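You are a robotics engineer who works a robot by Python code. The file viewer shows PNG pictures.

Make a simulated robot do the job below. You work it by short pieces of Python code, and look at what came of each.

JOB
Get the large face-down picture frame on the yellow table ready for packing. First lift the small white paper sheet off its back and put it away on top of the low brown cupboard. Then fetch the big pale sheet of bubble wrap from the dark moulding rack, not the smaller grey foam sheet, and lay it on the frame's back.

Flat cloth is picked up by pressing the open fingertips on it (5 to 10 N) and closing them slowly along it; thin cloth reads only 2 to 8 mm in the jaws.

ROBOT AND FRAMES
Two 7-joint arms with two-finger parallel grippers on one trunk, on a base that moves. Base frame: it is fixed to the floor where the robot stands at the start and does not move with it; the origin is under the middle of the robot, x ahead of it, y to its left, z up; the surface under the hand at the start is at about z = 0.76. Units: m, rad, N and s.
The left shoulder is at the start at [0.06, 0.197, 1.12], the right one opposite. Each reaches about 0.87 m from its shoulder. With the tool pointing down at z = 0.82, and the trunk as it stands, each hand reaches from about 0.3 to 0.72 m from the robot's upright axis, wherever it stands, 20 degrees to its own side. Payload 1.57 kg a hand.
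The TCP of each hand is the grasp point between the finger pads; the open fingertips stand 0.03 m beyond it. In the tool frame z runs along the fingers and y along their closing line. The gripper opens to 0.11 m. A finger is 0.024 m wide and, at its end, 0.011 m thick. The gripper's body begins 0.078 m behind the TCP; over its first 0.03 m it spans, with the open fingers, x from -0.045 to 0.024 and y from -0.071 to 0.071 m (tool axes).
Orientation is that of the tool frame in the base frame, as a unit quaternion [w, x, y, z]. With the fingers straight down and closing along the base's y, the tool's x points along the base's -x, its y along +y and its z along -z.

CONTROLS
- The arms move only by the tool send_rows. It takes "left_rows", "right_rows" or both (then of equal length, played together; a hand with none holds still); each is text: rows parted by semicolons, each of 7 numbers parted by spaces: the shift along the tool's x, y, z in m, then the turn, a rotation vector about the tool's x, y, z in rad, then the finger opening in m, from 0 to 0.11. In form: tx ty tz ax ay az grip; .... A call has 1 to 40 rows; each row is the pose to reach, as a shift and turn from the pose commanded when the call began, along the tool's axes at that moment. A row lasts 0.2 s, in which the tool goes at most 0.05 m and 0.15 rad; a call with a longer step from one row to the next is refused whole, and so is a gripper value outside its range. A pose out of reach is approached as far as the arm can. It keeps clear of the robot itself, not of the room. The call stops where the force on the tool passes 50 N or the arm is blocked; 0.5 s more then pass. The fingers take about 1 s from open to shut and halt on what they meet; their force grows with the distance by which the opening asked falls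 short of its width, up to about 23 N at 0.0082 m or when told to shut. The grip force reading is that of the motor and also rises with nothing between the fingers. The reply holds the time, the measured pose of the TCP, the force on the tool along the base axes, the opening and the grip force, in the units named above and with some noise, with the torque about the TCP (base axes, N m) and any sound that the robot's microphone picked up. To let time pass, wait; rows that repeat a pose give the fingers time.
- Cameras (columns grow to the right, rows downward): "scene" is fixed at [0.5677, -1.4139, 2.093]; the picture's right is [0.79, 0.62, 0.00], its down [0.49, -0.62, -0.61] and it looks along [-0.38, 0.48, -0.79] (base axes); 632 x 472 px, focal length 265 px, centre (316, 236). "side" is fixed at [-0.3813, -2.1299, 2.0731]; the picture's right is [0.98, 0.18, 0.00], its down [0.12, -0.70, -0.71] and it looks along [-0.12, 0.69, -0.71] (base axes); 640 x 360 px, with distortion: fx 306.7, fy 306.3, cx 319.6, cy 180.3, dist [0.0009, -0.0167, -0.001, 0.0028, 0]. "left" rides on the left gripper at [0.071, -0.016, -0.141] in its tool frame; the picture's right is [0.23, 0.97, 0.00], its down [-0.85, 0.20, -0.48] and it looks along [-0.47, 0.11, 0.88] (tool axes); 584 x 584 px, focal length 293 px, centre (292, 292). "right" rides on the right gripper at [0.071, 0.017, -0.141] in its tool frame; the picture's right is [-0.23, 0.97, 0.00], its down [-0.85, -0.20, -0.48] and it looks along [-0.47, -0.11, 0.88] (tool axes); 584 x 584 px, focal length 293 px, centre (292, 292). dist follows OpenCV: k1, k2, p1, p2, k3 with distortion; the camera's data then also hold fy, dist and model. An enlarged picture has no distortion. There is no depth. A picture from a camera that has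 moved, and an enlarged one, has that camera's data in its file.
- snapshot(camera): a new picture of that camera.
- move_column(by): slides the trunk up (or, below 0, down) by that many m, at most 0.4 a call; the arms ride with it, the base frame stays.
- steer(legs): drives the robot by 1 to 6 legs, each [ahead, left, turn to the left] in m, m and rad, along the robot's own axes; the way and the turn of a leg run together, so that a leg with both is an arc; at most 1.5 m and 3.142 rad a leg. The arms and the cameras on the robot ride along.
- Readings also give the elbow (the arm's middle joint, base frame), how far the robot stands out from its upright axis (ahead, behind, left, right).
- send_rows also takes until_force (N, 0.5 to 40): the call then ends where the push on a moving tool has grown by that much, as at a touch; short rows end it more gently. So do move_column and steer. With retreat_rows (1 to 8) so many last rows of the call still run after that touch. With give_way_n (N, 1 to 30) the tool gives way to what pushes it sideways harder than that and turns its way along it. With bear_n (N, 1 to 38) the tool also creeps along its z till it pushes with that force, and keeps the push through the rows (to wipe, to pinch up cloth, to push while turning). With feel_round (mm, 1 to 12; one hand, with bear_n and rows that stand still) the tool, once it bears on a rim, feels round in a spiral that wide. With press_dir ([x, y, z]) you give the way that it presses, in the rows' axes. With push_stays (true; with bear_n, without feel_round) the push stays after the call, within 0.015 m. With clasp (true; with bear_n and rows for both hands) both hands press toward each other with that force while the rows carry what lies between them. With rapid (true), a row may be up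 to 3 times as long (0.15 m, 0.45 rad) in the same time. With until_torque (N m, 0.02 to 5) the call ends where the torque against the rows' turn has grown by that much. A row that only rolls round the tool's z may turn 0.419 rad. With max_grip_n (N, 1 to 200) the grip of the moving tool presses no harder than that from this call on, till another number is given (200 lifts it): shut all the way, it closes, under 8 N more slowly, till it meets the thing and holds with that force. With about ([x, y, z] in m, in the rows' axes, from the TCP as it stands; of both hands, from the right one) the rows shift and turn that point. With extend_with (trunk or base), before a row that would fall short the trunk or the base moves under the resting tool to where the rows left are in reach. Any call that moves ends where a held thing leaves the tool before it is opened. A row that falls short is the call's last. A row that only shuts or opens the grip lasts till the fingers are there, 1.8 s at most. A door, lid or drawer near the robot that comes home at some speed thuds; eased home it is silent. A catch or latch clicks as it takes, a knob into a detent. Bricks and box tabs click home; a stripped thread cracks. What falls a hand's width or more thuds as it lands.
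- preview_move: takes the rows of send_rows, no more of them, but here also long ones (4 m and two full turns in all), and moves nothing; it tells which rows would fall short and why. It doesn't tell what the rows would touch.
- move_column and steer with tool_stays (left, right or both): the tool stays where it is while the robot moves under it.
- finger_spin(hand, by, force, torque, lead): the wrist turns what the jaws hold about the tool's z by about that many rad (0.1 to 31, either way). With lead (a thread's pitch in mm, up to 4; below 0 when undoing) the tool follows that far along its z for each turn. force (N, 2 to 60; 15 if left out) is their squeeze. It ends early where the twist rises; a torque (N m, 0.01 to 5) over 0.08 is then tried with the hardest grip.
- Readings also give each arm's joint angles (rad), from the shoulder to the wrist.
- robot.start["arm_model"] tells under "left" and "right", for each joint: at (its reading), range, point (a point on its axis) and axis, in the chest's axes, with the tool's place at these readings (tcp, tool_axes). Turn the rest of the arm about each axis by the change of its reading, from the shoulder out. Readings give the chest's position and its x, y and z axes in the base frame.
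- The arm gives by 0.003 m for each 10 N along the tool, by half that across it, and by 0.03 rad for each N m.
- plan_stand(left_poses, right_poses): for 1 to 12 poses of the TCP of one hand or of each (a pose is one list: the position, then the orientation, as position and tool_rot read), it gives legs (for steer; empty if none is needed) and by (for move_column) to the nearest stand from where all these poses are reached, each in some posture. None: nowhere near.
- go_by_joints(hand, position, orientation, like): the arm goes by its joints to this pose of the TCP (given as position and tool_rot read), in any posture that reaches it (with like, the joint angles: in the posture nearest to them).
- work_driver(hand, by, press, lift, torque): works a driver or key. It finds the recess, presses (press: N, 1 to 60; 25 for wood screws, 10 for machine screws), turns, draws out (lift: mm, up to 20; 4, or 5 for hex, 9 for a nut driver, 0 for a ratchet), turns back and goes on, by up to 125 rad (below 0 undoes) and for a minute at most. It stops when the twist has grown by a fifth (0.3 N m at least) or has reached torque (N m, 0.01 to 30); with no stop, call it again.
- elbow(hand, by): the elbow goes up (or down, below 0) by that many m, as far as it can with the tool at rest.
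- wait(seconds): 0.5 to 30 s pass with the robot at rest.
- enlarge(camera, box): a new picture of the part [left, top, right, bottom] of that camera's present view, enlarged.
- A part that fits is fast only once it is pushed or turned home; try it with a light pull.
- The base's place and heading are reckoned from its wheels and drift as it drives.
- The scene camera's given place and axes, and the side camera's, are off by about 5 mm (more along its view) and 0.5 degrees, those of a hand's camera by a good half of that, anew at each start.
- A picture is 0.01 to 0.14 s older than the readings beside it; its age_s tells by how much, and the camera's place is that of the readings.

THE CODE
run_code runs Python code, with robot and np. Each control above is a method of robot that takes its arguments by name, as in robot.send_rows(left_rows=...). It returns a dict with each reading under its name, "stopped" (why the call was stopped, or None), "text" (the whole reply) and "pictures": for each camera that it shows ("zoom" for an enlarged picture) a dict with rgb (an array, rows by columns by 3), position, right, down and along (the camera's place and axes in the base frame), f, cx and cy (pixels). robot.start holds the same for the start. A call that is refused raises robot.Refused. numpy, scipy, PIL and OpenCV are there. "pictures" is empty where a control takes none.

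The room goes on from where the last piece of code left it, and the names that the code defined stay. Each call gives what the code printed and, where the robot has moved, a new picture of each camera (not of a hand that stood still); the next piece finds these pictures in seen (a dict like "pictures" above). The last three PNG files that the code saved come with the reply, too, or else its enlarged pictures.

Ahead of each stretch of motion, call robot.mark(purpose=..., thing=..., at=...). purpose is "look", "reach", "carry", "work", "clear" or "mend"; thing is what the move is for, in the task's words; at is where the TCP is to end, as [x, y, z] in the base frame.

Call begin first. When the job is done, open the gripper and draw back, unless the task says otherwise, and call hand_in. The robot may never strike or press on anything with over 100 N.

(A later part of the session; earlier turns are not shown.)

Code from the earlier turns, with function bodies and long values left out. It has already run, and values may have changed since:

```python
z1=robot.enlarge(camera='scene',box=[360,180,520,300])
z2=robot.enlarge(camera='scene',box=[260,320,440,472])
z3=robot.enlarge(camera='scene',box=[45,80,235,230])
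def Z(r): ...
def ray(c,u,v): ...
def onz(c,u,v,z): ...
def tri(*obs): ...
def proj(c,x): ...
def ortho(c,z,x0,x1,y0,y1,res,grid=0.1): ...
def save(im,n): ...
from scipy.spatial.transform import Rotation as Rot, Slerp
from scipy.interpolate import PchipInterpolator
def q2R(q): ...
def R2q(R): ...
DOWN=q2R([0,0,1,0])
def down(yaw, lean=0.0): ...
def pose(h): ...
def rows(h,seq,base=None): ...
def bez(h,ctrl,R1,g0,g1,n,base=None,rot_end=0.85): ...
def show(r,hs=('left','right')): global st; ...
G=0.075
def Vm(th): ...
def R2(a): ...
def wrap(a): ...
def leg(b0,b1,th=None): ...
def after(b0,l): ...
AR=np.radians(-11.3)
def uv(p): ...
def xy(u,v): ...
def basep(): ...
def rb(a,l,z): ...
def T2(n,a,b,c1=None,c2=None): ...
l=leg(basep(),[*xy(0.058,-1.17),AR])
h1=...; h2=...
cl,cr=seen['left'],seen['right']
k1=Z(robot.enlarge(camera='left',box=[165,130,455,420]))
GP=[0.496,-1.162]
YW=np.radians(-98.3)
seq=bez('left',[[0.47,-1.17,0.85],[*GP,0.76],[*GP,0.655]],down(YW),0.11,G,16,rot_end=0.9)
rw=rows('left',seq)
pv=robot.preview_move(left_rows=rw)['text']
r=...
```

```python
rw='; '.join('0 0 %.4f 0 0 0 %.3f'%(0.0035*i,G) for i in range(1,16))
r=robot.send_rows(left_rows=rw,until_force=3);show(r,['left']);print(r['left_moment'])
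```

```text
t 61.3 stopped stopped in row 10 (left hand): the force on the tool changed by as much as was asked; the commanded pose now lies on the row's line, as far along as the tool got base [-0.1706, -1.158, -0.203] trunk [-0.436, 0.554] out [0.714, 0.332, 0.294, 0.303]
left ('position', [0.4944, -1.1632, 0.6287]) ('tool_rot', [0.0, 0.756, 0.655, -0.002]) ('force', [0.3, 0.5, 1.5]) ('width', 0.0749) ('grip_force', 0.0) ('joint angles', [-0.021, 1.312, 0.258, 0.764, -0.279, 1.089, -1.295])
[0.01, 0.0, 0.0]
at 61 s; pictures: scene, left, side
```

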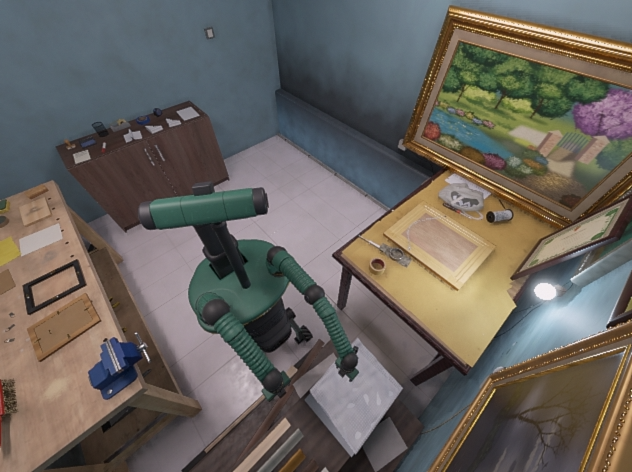

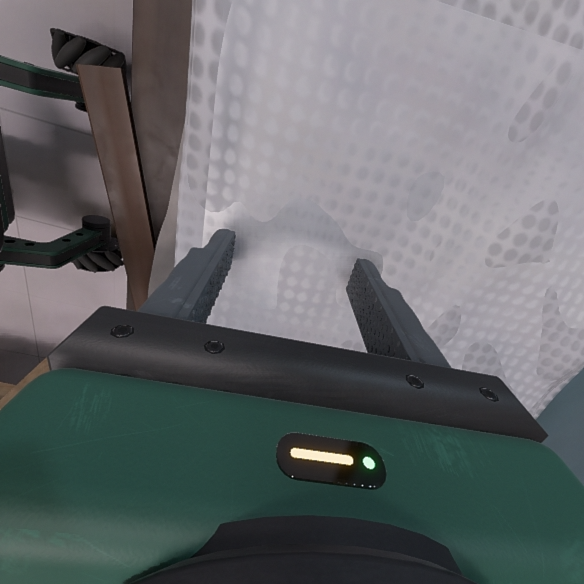

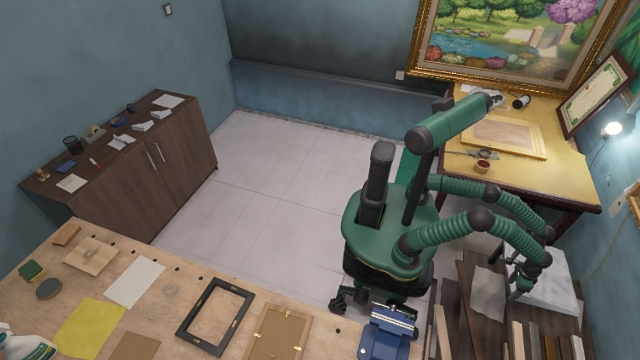

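```python
robot.mark(purpose='work',thing='big pale sheet of bubble wrap',at=[0.495,-1.163,0.627])
gs=[G]*2+list(np.linspace(G,0,13)[1:])+[0,0]
rw='; '.join('0 0 0 0 0 0 %.4f'%g for g in gs)
r=robot.send_rows(left_rows=rw,bear_n=7);show(r,['left'])
e=robot.enlarge(camera='scene',box=[280,325,430,460])
```

```text
t 67.0 stopped None base [-0.1705, -1.158, -0.203] trunk [-0.436, 0.554] out [0.714, 0.332, 0.294, 0.303]
left ('position', [0.4955, -1.1638, 0.6279]) ('tool_rot', [0.0, 0.757, 0.654, 0.001]) ('force', [0.1, 0.7, 7.1]) ('width', 0.0088) ('grip_force', 23.0) ('joint angles', [-0.023, 1.318, 0.255, 0.756, -0.283, 1.089, -1.295])
at 67 s; pictures: scene, left, side, 070_zoom.png
```

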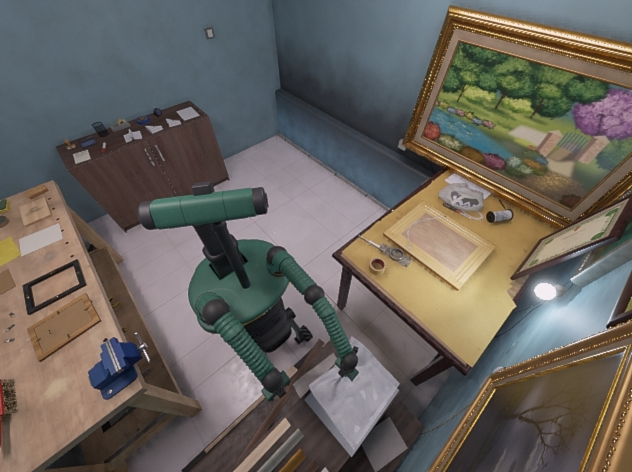

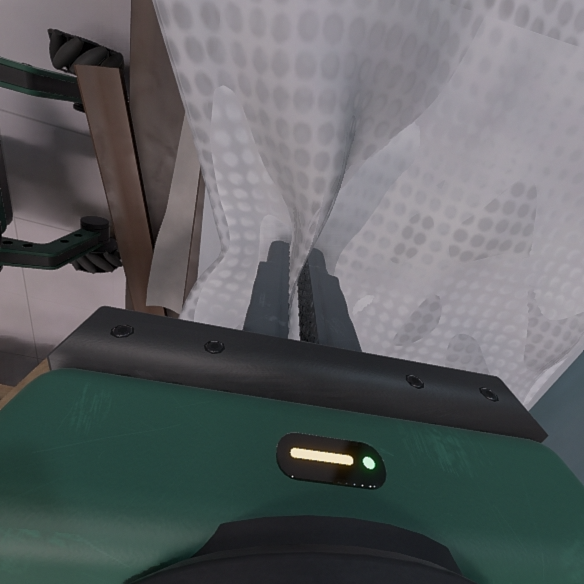

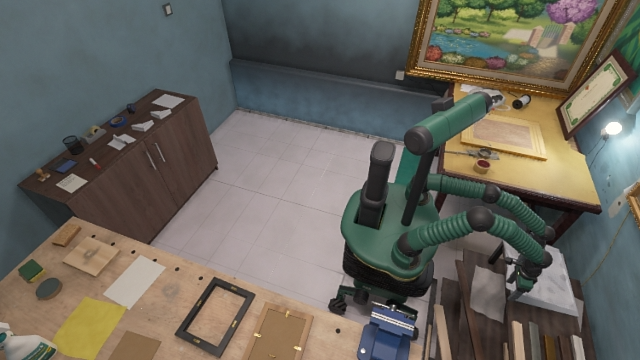

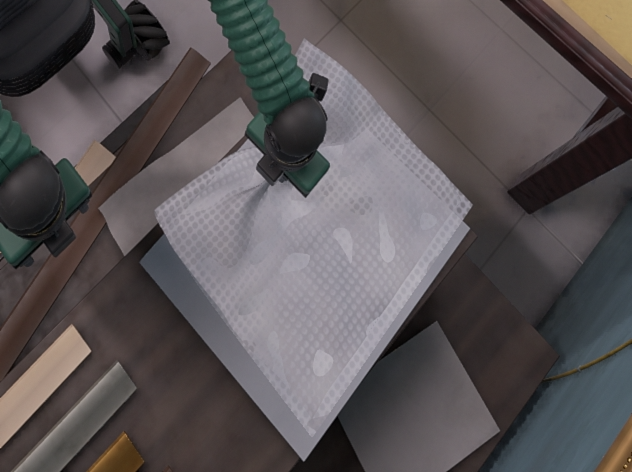

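```python
robot.mark(purpose='carry',thing='big pale sheet of bubble wrap',at=[0.46,-0.21,0.82])
p0,R0=pose('left')
end=rb(0.60,0.14,0.84)
seq=bez('left',[p0+[0,0,0.04],p0+[0,0,0.15],end],down(basep()[2]-np.pi/2),0,0,12,rot_end=1)
rw=rows('left',seq)
pv=robot.preview_move(left_rows=rw)['text'];print(pv)
if 'every row' in pv:
    r=robot.send_rows(left_rows=rw);show(r,['left'])
    e=robot.enlarge(camera='scene',box=[280,325,430,460])
    e=robot.enlarge(camera='side',box=[450,190,640,330])
```

```text
every row is in reach
t 69.8 stopped None base [-0.1706, -1.158, -0.203] trunk [-0.436, 0.554] out [0.659, 0.332, 0.294, 0.303]
left ('position', [0.445, -1.1402, 0.8374]) ('tool_rot', [-0.001, 0.774, 0.633, -0.003]) ('force', [0.0, -1.0, 0.7]) ('width', 0.0088) ('grip_force', 23.3) ('joint angles', [0.068, 0.77, 0.316, 1.129, -0.223, 1.274, -1.342])
at 70 s; pictures: scene, left, side, 074_zoom.png, 075_zoom.png
```

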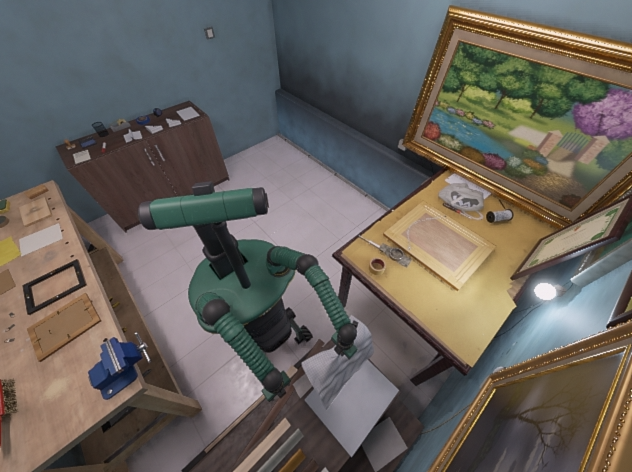

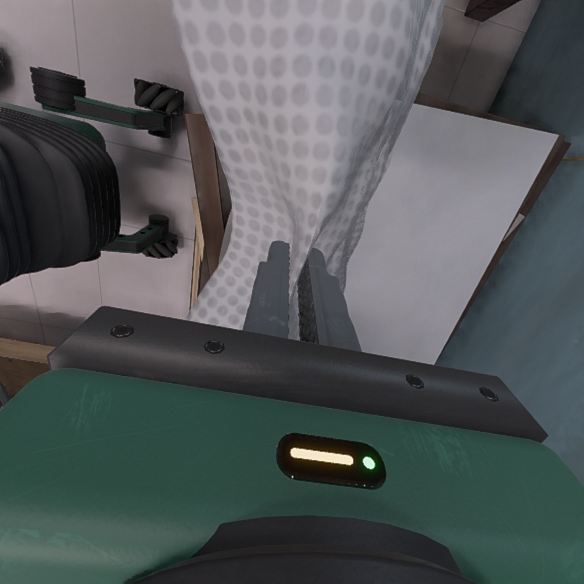

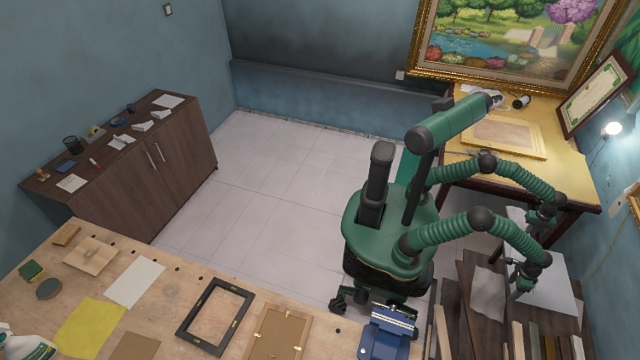

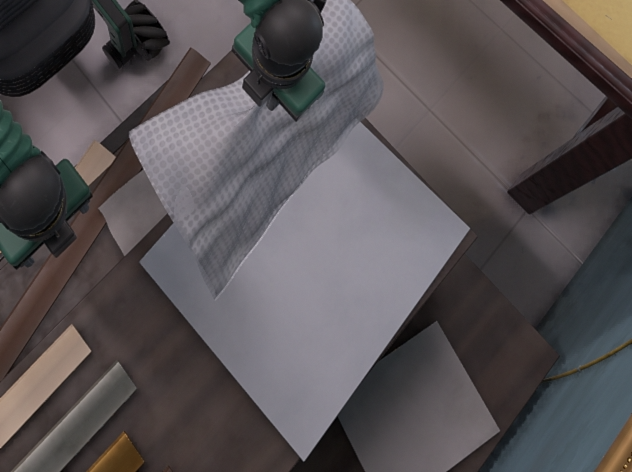

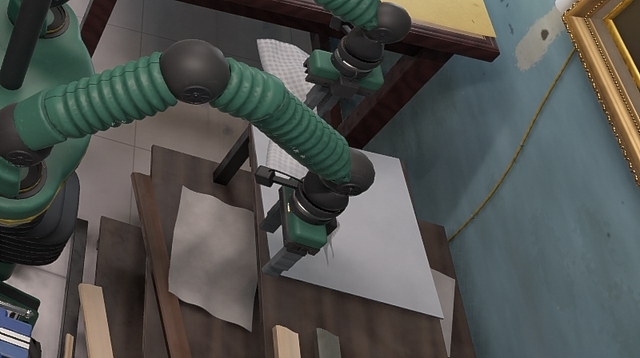

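```python
c=seen['left']
b=basep()
for z in (0.3,0.5,0.7,0.8):
    print(z,R2(-b[2])@(onz(c,121,200,z)[:2]-b[:2]))
c=seen['scene']
for z in (0.78,0.84):
    print(z,[R2(-b[2])@(onz(c,*p,z)[:2]-b[:2]) for p in [(270,311),(283,296),(252,322)]])
r=robot.move_column(by=0.27);show(r)
n1=robot.enlarge(camera='scene',box=[270,330,430,472])
n2=robot.enlarge(camera='side',box=[480,130,640,290])
```

```text
0.3 [ 0.2357 -0.008 ]
0.5 [0.3381 0.0575]
0.7 [0.4405 0.123 ]
0.8 [0.4916 0.1558]
0.78 [array([0.2251, 0.0546]), array([0.2011, 0.1539]), array([ 0.2143, -0.0462])]
0.84 [array([0.2502, 0.0474]), array([0.2273, 0.1422]), array([ 0.2399, -0.0487])]
t 73.9 stopped None base [-0.1706, -1.158, -0.203] trunk [-0.706, 0.284] out [0.659, 0.332, 0.294, 0.303]
left ('position', [0.4443, -1.1401, 1.1068]) ('tool_rot', [-0.001, 0.774, 0.633, -0.003]) ('force', [-0.5, -0.2, -0.4]) ('width', 0.0088) ('grip_force', 23.2) ('joint angles', [0.072, 0.77, 0.321, 1.134, -0.227, 1.272, -1.34])
right ('position', [0.3114, -1.4218, 1.0583]) ('tool_rot', [0.0, 0.098, 0.995, -0.002]) ('force', [0.3, -0.4, -0.1]) ('width', 0.0746) ('grip_force', 0.0) ('joint angles', [-0.077, 0.553, -0.003, 1.637, -0.002, 0.948, 0.075])
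at 74 s; pictures: scene, right, left, side, 078_zoom.png, 079_zoom.png
```

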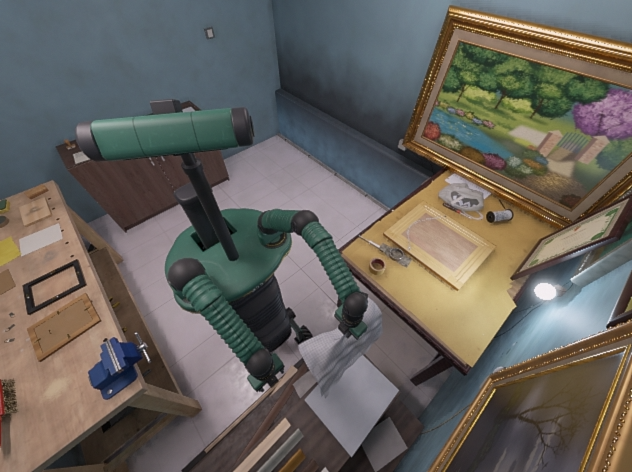

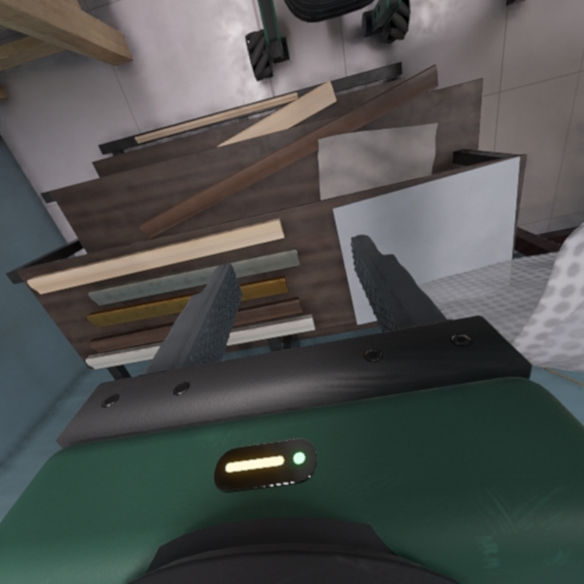

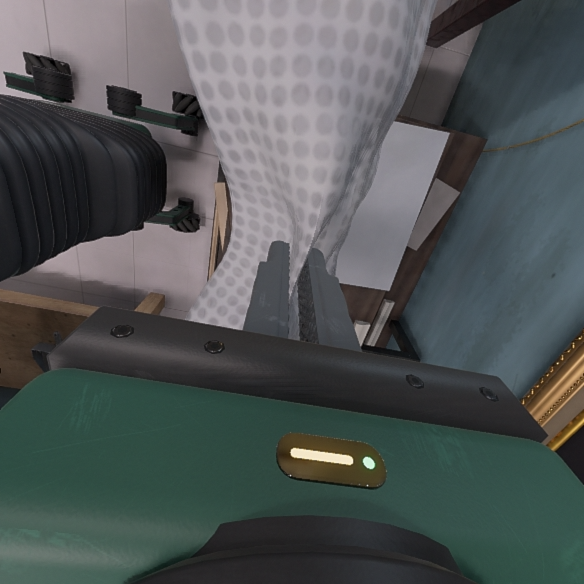

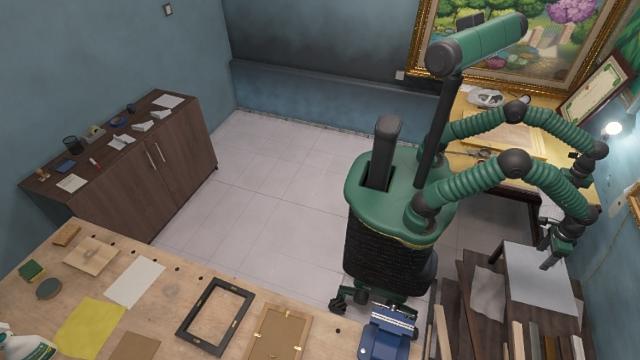

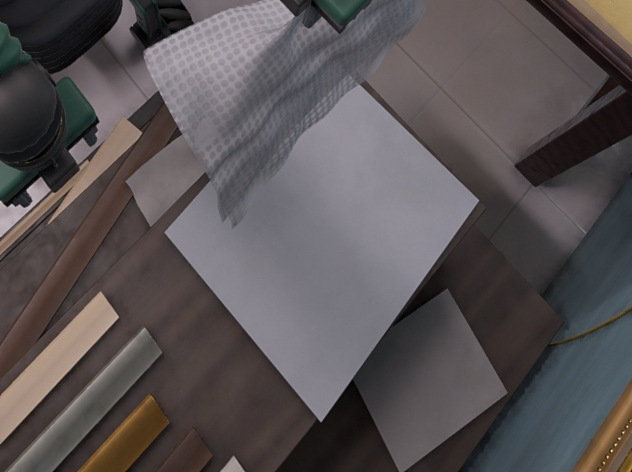

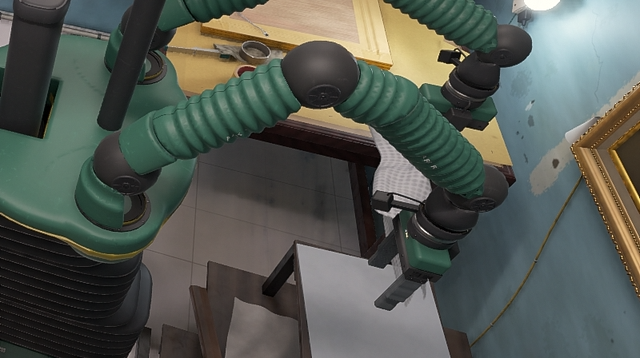

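```python
m1=[*xy(-0.08,-1.0),AR];m2=[*xy(-0.07,-0.265),AR]
ls=[leg(basep(),m1),leg(m1,m2)];print(ls)
r=robot.steer(legs=ls);show(r);print(uv(basep()))
n1=robot.enlarge(camera='scene',box=[360,160,530,300])
n2=robot.enlarge(camera='side',box=[430,60,600,180])
```

```text
[[-0.14010055229356078, 0.16857638975555017, 0.005777794524640889], [0.009999999999999978, 0.735, 0.0]]
t 80.2 stopped None base [-0.1287, -0.2425, -0.204] trunk [-0.705, 0.285] out [0.66, 0.317, 0.305, 0.304]
left ('position', [0.4908, -0.2258, 1.1065]) ('tool_rot', [0.0, 0.775, 0.632, -0.002]) ('force', [-0.1, 0.6, -0.6]) ('width', 0.0088) ('grip_force', 23.2) ('joint angles', [0.072, 0.77, 0.321, 1.131, -0.227, 1.274, -1.34])
right ('position', [0.3556, -0.5083, 1.059]) ('tool_rot', [0.0, 0.101, 0.995, -0.002]) ('force', [0.1, -0.2, -0.6]) ('width', 0.0746) ('grip_force', 0.0) ('joint angles', [-0.077, 0.553, -0.003, 1.637, -0.003, 0.949, 0.075])
[-0.0787 -0.263 ]
at 80 s; pictures: scene, right, left, side, 082_zoom.png, 083_zoom.png
```

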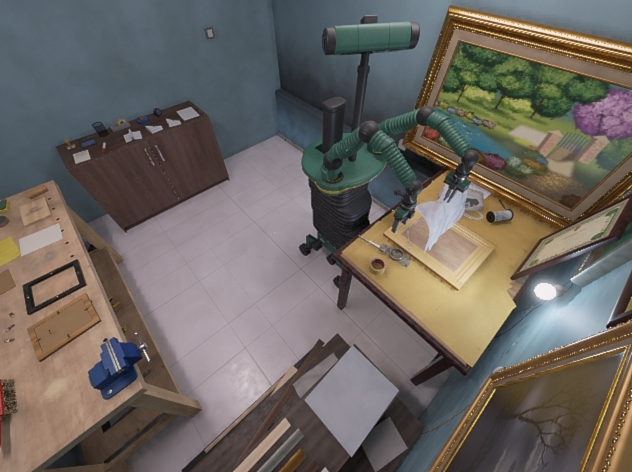

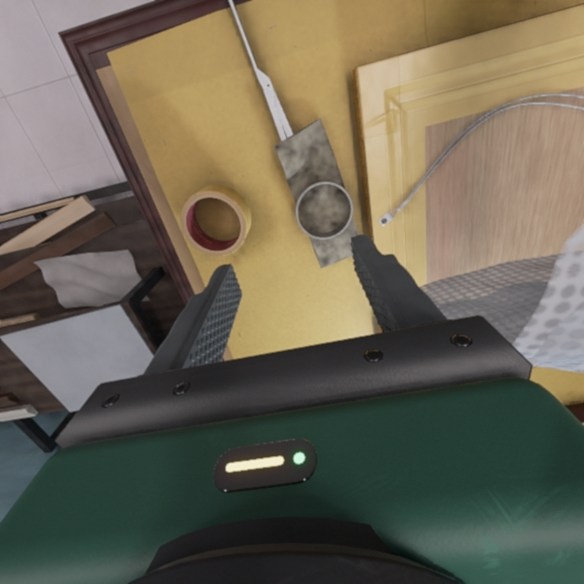

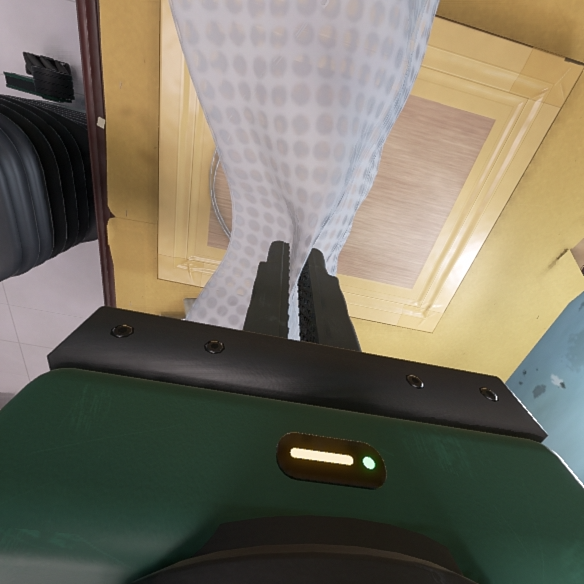

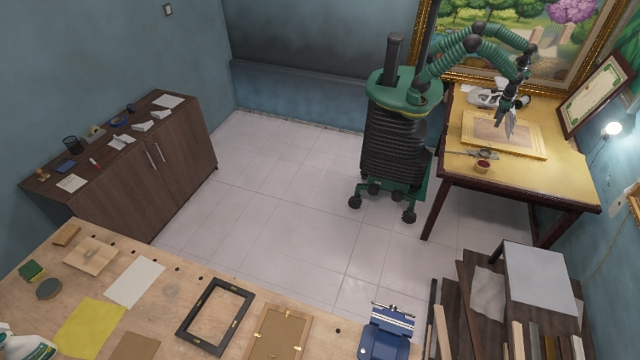

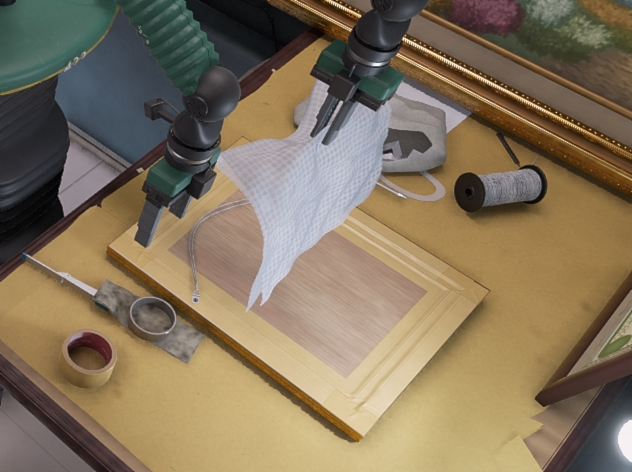

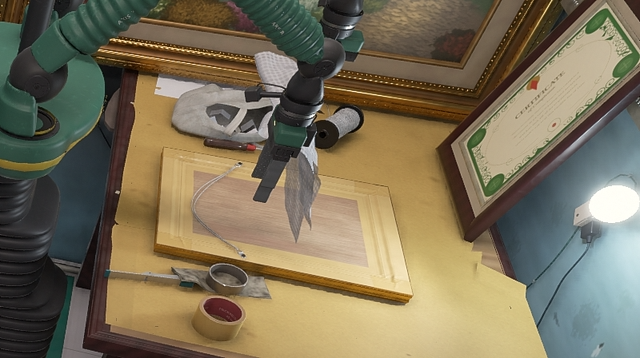

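```python
cl,cr=seen['left'],seen['right']
T2('near right corner',(158,278),(358,67))
for p in [(158,278),(432,333),(584,66)]: print(onz(cl,*p,0.787),uv(onz(cl,*p,0.787)))
print(uv(onz(cr,358,67,0.787)),uv(onz(cr,584,3,0.787)),uv(onz(cr,386,219,0.785)),uv([0.4437,-0.3648]))
o1=robot.enlarge(camera='scene',box=[400,180,490,260])
o2=robot.enlarge(camera='side',box=[470,70,550,150])
o3=robot.enlarge(camera='right',box=[384,190,584,390])
```

```text
near right corner [ 0.2594 -0.3833  0.7876] [0.0009, 0.0009] uv [ 0.3295 -0.325 ]
[ 0.2582 -0.3832  0.787 ] [ 0.3283 -0.3252]
[ 0.767  -0.4878  0.787 ] [ 0.8477 -0.3281]
[ 0.852 -0.071  0.787] [0.8494 0.0973]
[ 0.3302 -0.3253] [ 0.3316 -0.0897] [ 0.5119 -0.3084] [ 0.5066 -0.2708]
at 80 s; pictures: 085_zoom.png, 086_zoom.png, 087_zoom.png
```

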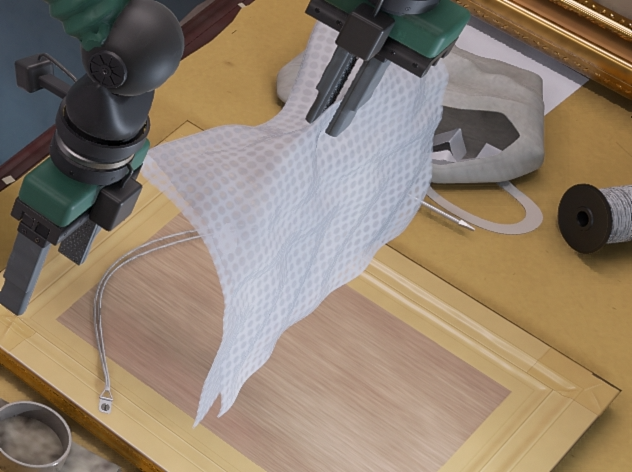

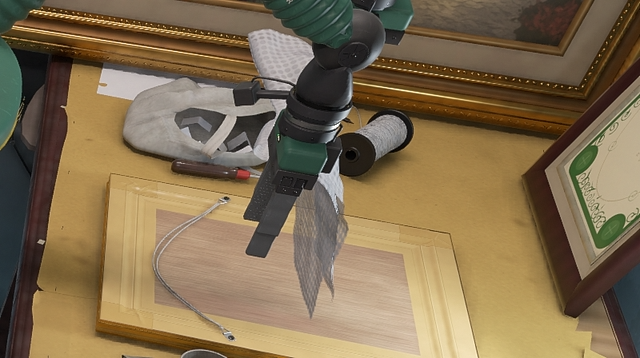

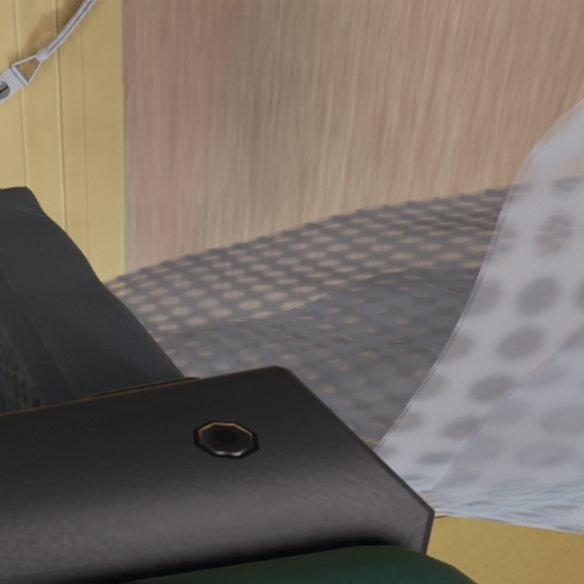

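```python
O1,O2=Z(o1),Z(o2)
T2('tip1',(196,427),(311,318),O1,O2);T2('tip2',(220,416),(333,297),O1,O2)
def RL(lean): return Rot.from_euler('z',AR)*Rot.from_euler('y',-np.radians(lean))*Rot.from_euler('z',-np.pi/2)*DOWN
def P(u,v,z): return np.array([*xy(u,v),z])
V=-0.114
robot.mark(purpose='carry',thing='big pale sheet of bubble wrap',at=P(0.515,V,0.82).tolist())
seq=bez('left',[P(0.60,-0.118,1.105),P(0.665,V,1.09),P(0.675,V,1.04)],RL(25),0,0,12,rot_end=0.9)
rw=rows('left',seq)
pv=robot.preview_move(left_rows=rw)['text'];print(pv)
if 'every row' in pv:
    r=robot.send_rows(left_rows=rw);show(r,['left'])
    o1=robot.enlarge(camera='scene',box=[380,180,520,295])
    o2=robot.enlarge(camera='side',box=[450,75,590,170])
```

```text
tip1 [ 0.5319 -0.3827  0.8583] [0.0034, 0.0034] uv [ 0.5966 -0.2711]
tip2 [ 0.544  -0.3888  0.899 ] [0.0058, 0.0058] uv [ 0.6096 -0.2747]
every row is in reach
t 83.1 stopped None base [-0.1287, -0.2427, -0.204] trunk [-0.705, 0.285] out [0.779, 0.317, 0.305, 0.304]
left ('position', [0.6388, -0.2446, 1.0402]) ('tool_rot', [0.168, 0.757, 0.617, 0.135]) ('force', [0.1, -0.6, 0.0]) ('width', 0.0087) ('grip_force', 23.2) ('joint angles', [0.033, 1.047, 0.253, 0.892, -0.333, 0.796, -1.34])
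at 83 s; pictures: scene, left, side, 090_zoom.png, 091_zoom.png
```

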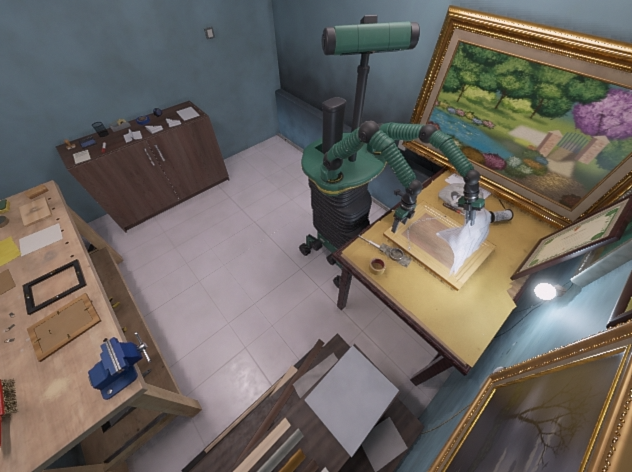

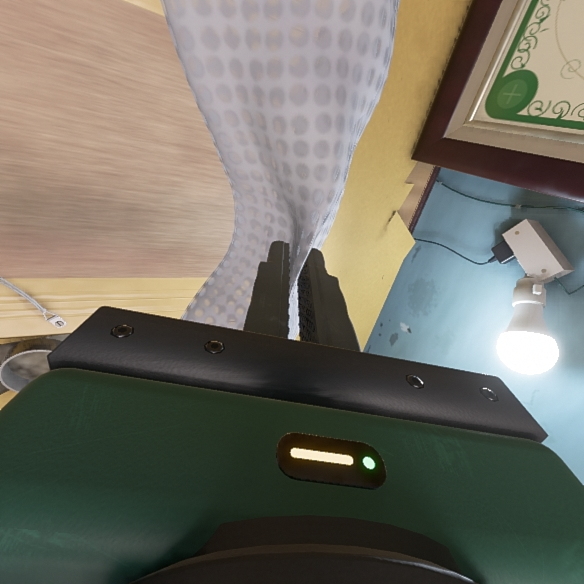

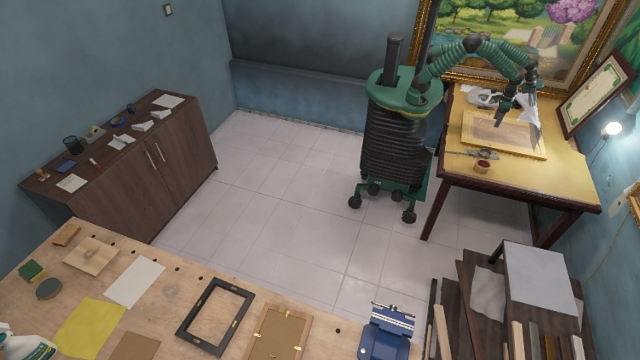

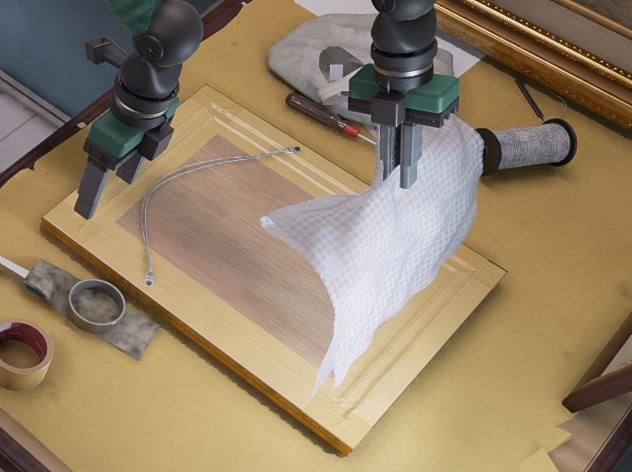

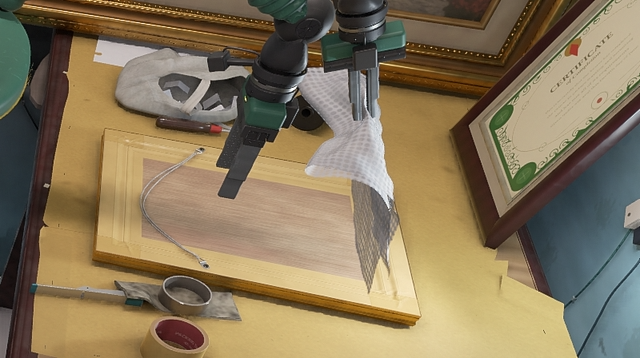

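```python
O1,O2=Z(o1),Z(o2)
T2('tip1',(312,395),(369,292),O1,O2);T2('tip2',(335,387),(388,273),O1,O2)
p0,R0=pose('left');u0,v0=uv(p0)
ts=[0,0.2,0.45,0.7,0.88,1.0]
f=PchipInterpolator(ts,np.array([[u0,v0,p0[2],25],[0.658,V,1.005,23],[0.605,V,0.96,16],[0.552,V,0.905,7],[0.52,V,0.858,1],[0.51,V,0.836,0]]))
seq=[]
for i in range(1,21):
    u,v,z,l=f(i/20);seq.append((P(u,v,z),RL(l),0))
rw=rows('left',seq)
pv=robot.preview_move(left_rows=rw)['text'];print(pv)
if 'every row' in pv:
    r=robot.send_rows(left_rows=rw);show(r,['left'])
    o1=robot.enlarge(camera='scene',box=[375,185,515,295])
    o2=robot.enlarge(camera='side',box=[440,85,570,170])
```

```text
tip1 [ 0.7015 -0.4071  0.8087] [0.0032, 0.0032] uv [ 0.7677 -0.2618]
tip2 [ 0.7152 -0.405   0.8478] [0.0057, 0.0057] uv [ 0.7807 -0.257 ]
every row is in reach
t 87.7 stopped None base [-0.1287, -0.2427, -0.204] trunk [-0.705, 0.285] out [0.645, 0.317, 0.305, 0.304]
left ('position', [0.4786, -0.2129, 0.8348]) ('tool_rot', [-0.001, 0.771, 0.637, 0.002]) ('force', [-0.3, -0.3, -0.1]) ('width', 0.0084) ('grip_force', 22.3) ('joint angles', [0.045, 1.197, 0.222, 1.258, -0.321, 0.717, -1.276])
at 88 s; pictures: scene, left, side, 095_zoom.png, 096_zoom.png
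```

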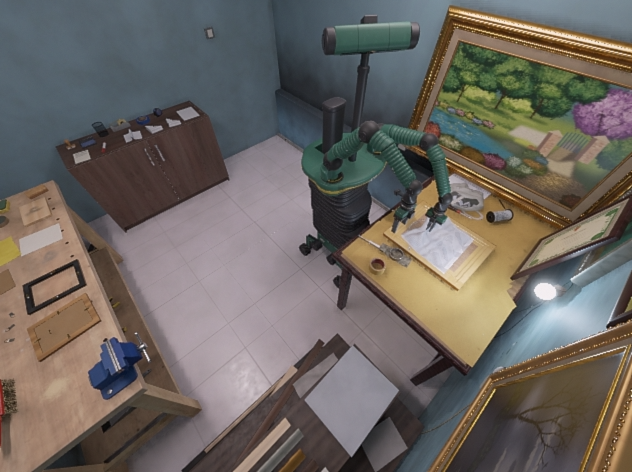

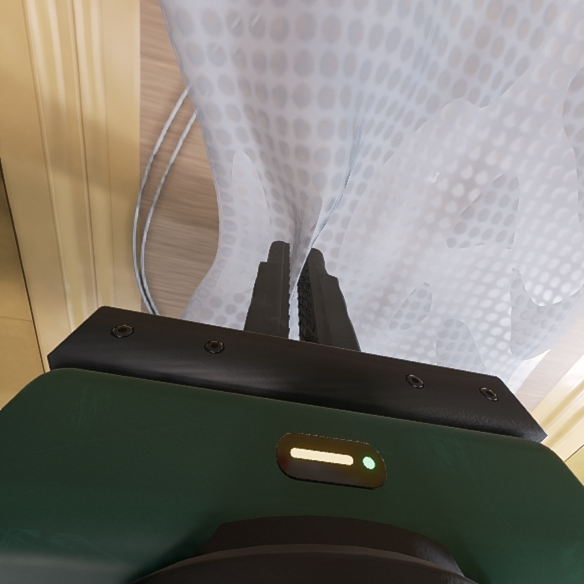

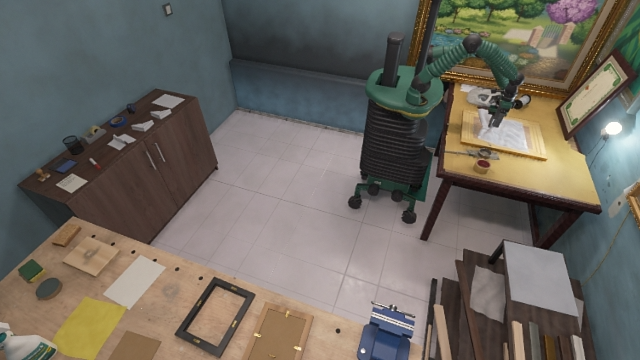

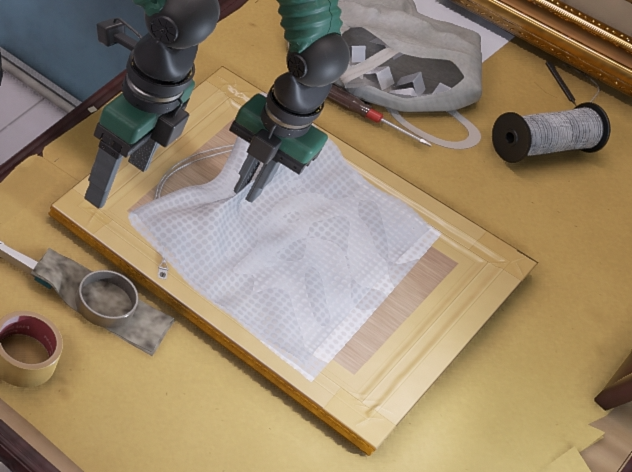

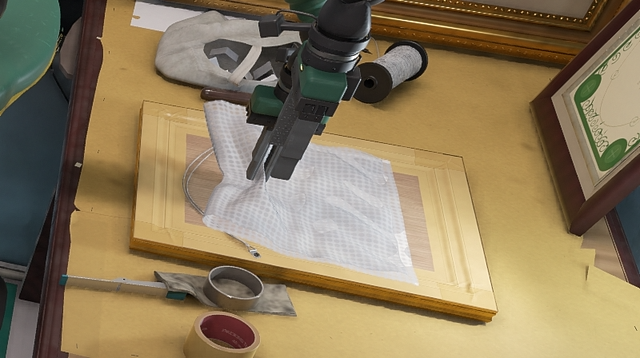

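```python
O1,O2=Z(o1),Z(o2)
T2('far right',(312,381),(416,284),O1,O2);T2('far left',(441,234),(390,162),O1,O2);T2('near right',(129,215),(203,221),O1,O2)
rw='; '.join('0 0 %.4f 0 0 0 0'%(0.003*i) for i in range(1,10))
r=robot.send_rows(left_rows=rw,until_force=2.5);show(r,['left'])
if r['stopped']:
    robot.mark(purpose='clear',thing='big pale sheet of bubble wrap',at=P(0.44,-0.1,1.02).tolist())
    gs=list(np.linspace(0.009,0.075,8)[1:])
    rw='; '.join('0 0 0 0 0 0 %.4f'%g for g in gs)
    r=robot.send_rows(left_rows=rw,bear_n=4);show(r,['left'])
o1=robot.enlarge(camera='scene',box=[375,185,515,295])
o2=robot.enlarge(camera='side',box=[440,85,570,170])
```

```text
far right [ 0.6748 -0.4003  0.7985] [0.0039, 0.0039] uv [ 0.7402 -0.2603]
far left [ 0.7279 -0.0578  0.7971] [0.0029, 0.0029] uv [0.7251 0.0859]
near right [ 0.3676 -0.3213  0.8206] [0.0023, 0.0023] uv [ 0.4234 -0.243 ]
t 89.5 stopped stopped in row 7 (left hand): the force on the tool changed by as much as was asked; the commanded pose now lies on the row's line, as far along as the tool got base [-0.1287, -0.2427, -0.204] trunk [-0.705, 0.285] out [0.645, 0.317, 0.305, 0.304]
left ('position', [0.4777, -0.2125, 0.8219]) ('tool_rot', [-0.001, 0.771, 0.637, 0.002]) ('force', [-0.9, 0.5, 0.9]) ('width', 0.0084) ('grip_force', 22.7) ('joint angles', [0.04, 1.232, 0.216, 1.236, -0.325, 0.705, -1.274])
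t 95.8 stopped None base [-0.1287, -0.2427, -0.204] trunk [-0.705, 0.285] out [0.645, 0.317, 0.305, 0.304]
left ('position', [0.478, -0.213, 0.8188]) ('tool_rot', [-0.002, 0.771, 0.637, 0.002]) ('force', [-0.4, -0.1, 4.2]) ('width', 0.074) ('grip_force', 0.0) ('joint angles', [0.038, 1.241, 0.216, 1.229, -0.326, 0.703, -1.272])
at 96 s; pictures: scene, left, side, 100_zoom.png, 101_zoom.png
```

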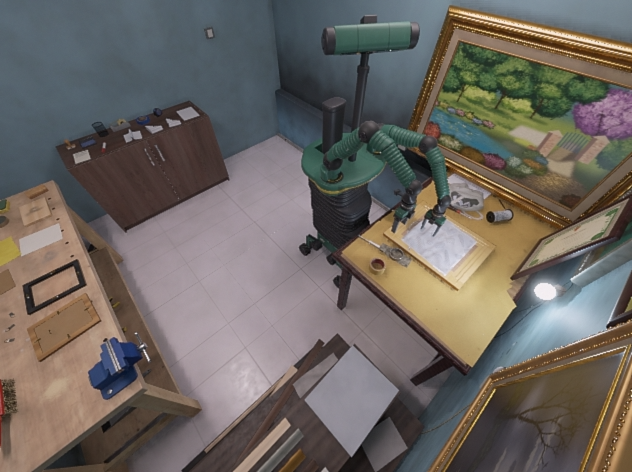

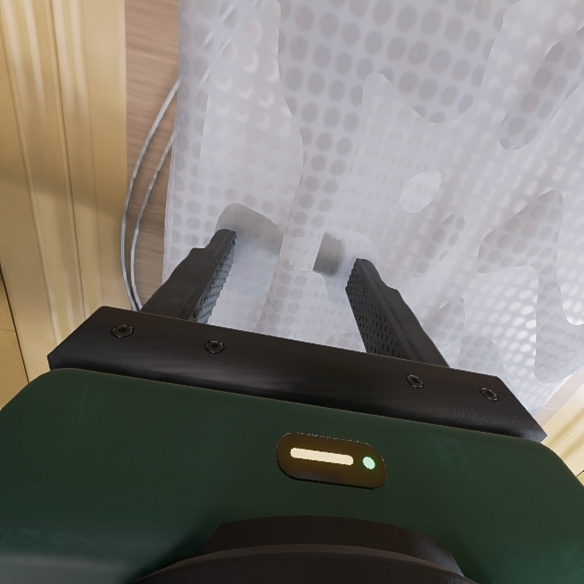

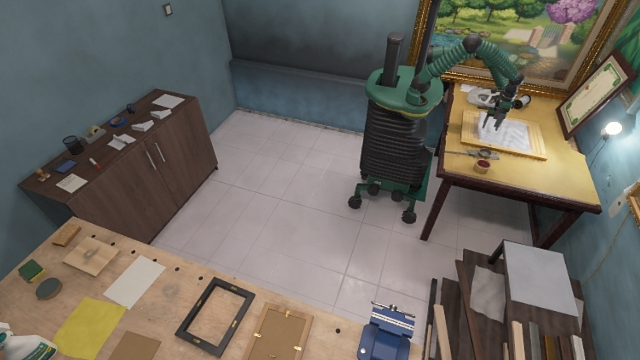

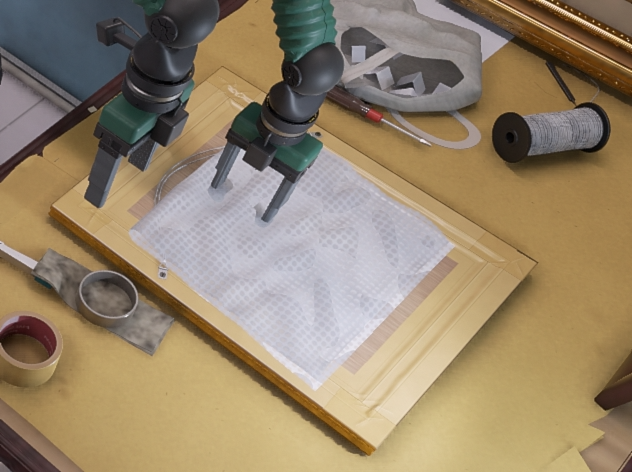

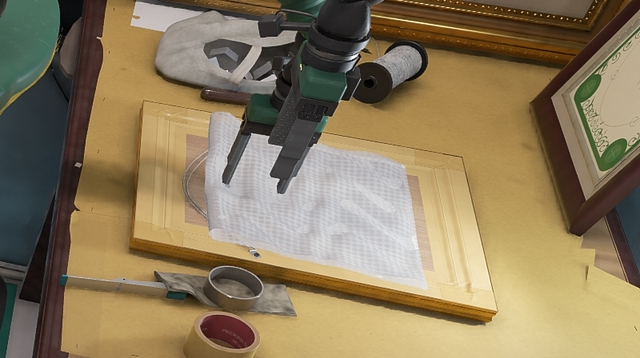

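```python
p0,R0=pose('left')
seq=[(p0+[0,0,d],R0,0.075) for d in (0.004,0.012,0.025,0.04,0.055)]
r=robot.send_rows(left_rows=rows('left',seq));show(r,['left'])
o1=robot.enlarge(camera='scene',box=[375,185,515,295])
```

```text
t 97.2 stopped None base [-0.1287, -0.2427, -0.204] trunk [-0.705, 0.285] out [0.644, 0.317, 0.305, 0.304]
left ('position', [0.4772, -0.2133, 0.8736]) ('tool_rot', [-0.001, 0.771, 0.637, 0.003]) ('force', [-0.6, -0.2, 0.2]) ('width', 0.0746) ('grip_force', 0.0) ('joint angles', [0.054, 1.103, 0.234, 1.314, -0.314, 0.757, -1.274])
at 97 s; pictures: scene, left, side, 104_zoom.png
```

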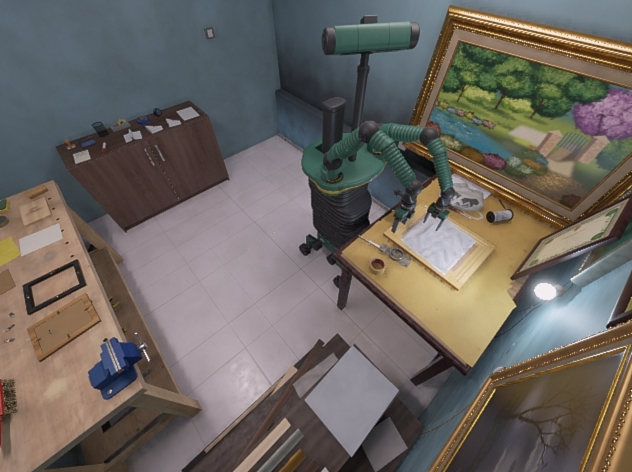

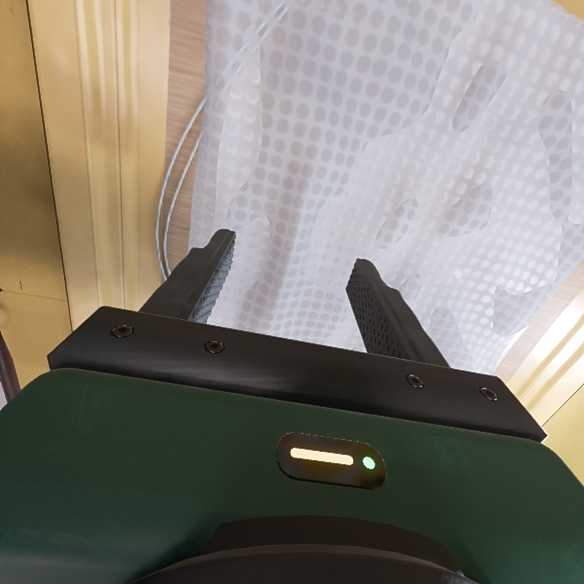

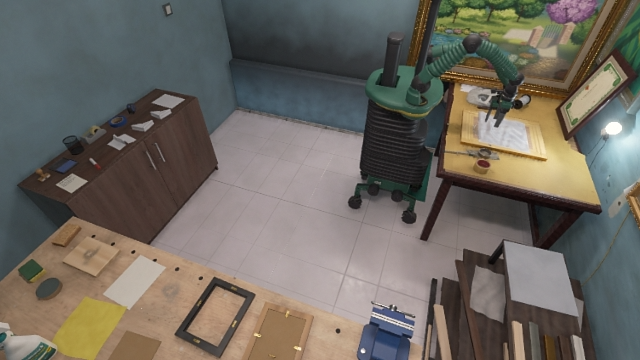

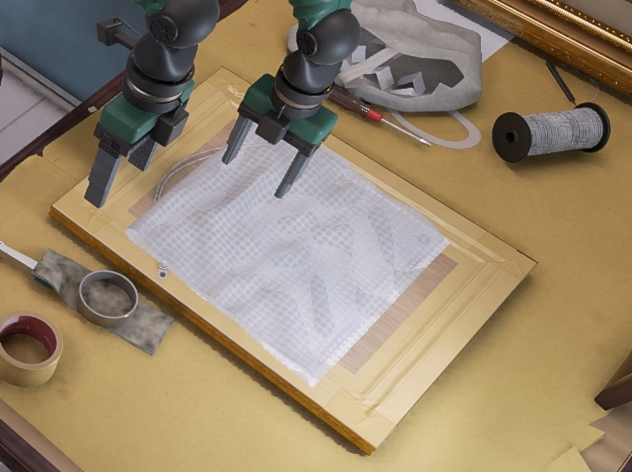

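```python
p0,R0=pose('left')
end=P(0.44,-0.1,1.04)
robot.mark(purpose='clear',thing='big pale sheet of bubble wrap',at=end.tolist())
seq=bez('left',[p0+[0,0,0.1],end],R0,0.075,0.11,7)
r=robot.send_rows(left_rows=rows('left',seq));show(r)
for i,(old,box) in enumerate([(z1,[360,180,520,300]),(z2,[260,320,440,472]),(z3,[45,80,235,230])]):
    save(np.hstack([Z(old)['rgb'],Z(robot.enlarge(camera='scene',box=box))['rgb']]),'cmp%d.png'%i)
```

```text
t 99.1 stopped None base [-0.1287, -0.2427, -0.204] trunk [-0.705, 0.285] out [0.589, 0.318, 0.305, 0.304]
left ('position', [0.4123, -0.1826, 1.0388]) ('tool_rot', [0.0, 0.771, 0.636, 0.004]) ('force', [0.1, 0.4, 0.6]) ('width', 0.1097) ('grip_force', 0.0) ('joint angles', [0.175, 0.579, 0.319, 1.707, -0.23, 0.887, -1.314])
right ('position', [0.3557, -0.5076, 1.059]) ('tool_rot', [0.0, 0.101, 0.995, -0.002]) ('force', [-0.2, -0.4, 0.9]) ('width', 0.0746) ('grip_force', 0.1) ('joint angles', [-0.077, 0.555, -0.003, 1.635, -0.002, 0.951, 0.075])
at 99 s; pictures: scene, left, side, cmp0.png, cmp1.png, cmp2.png
```

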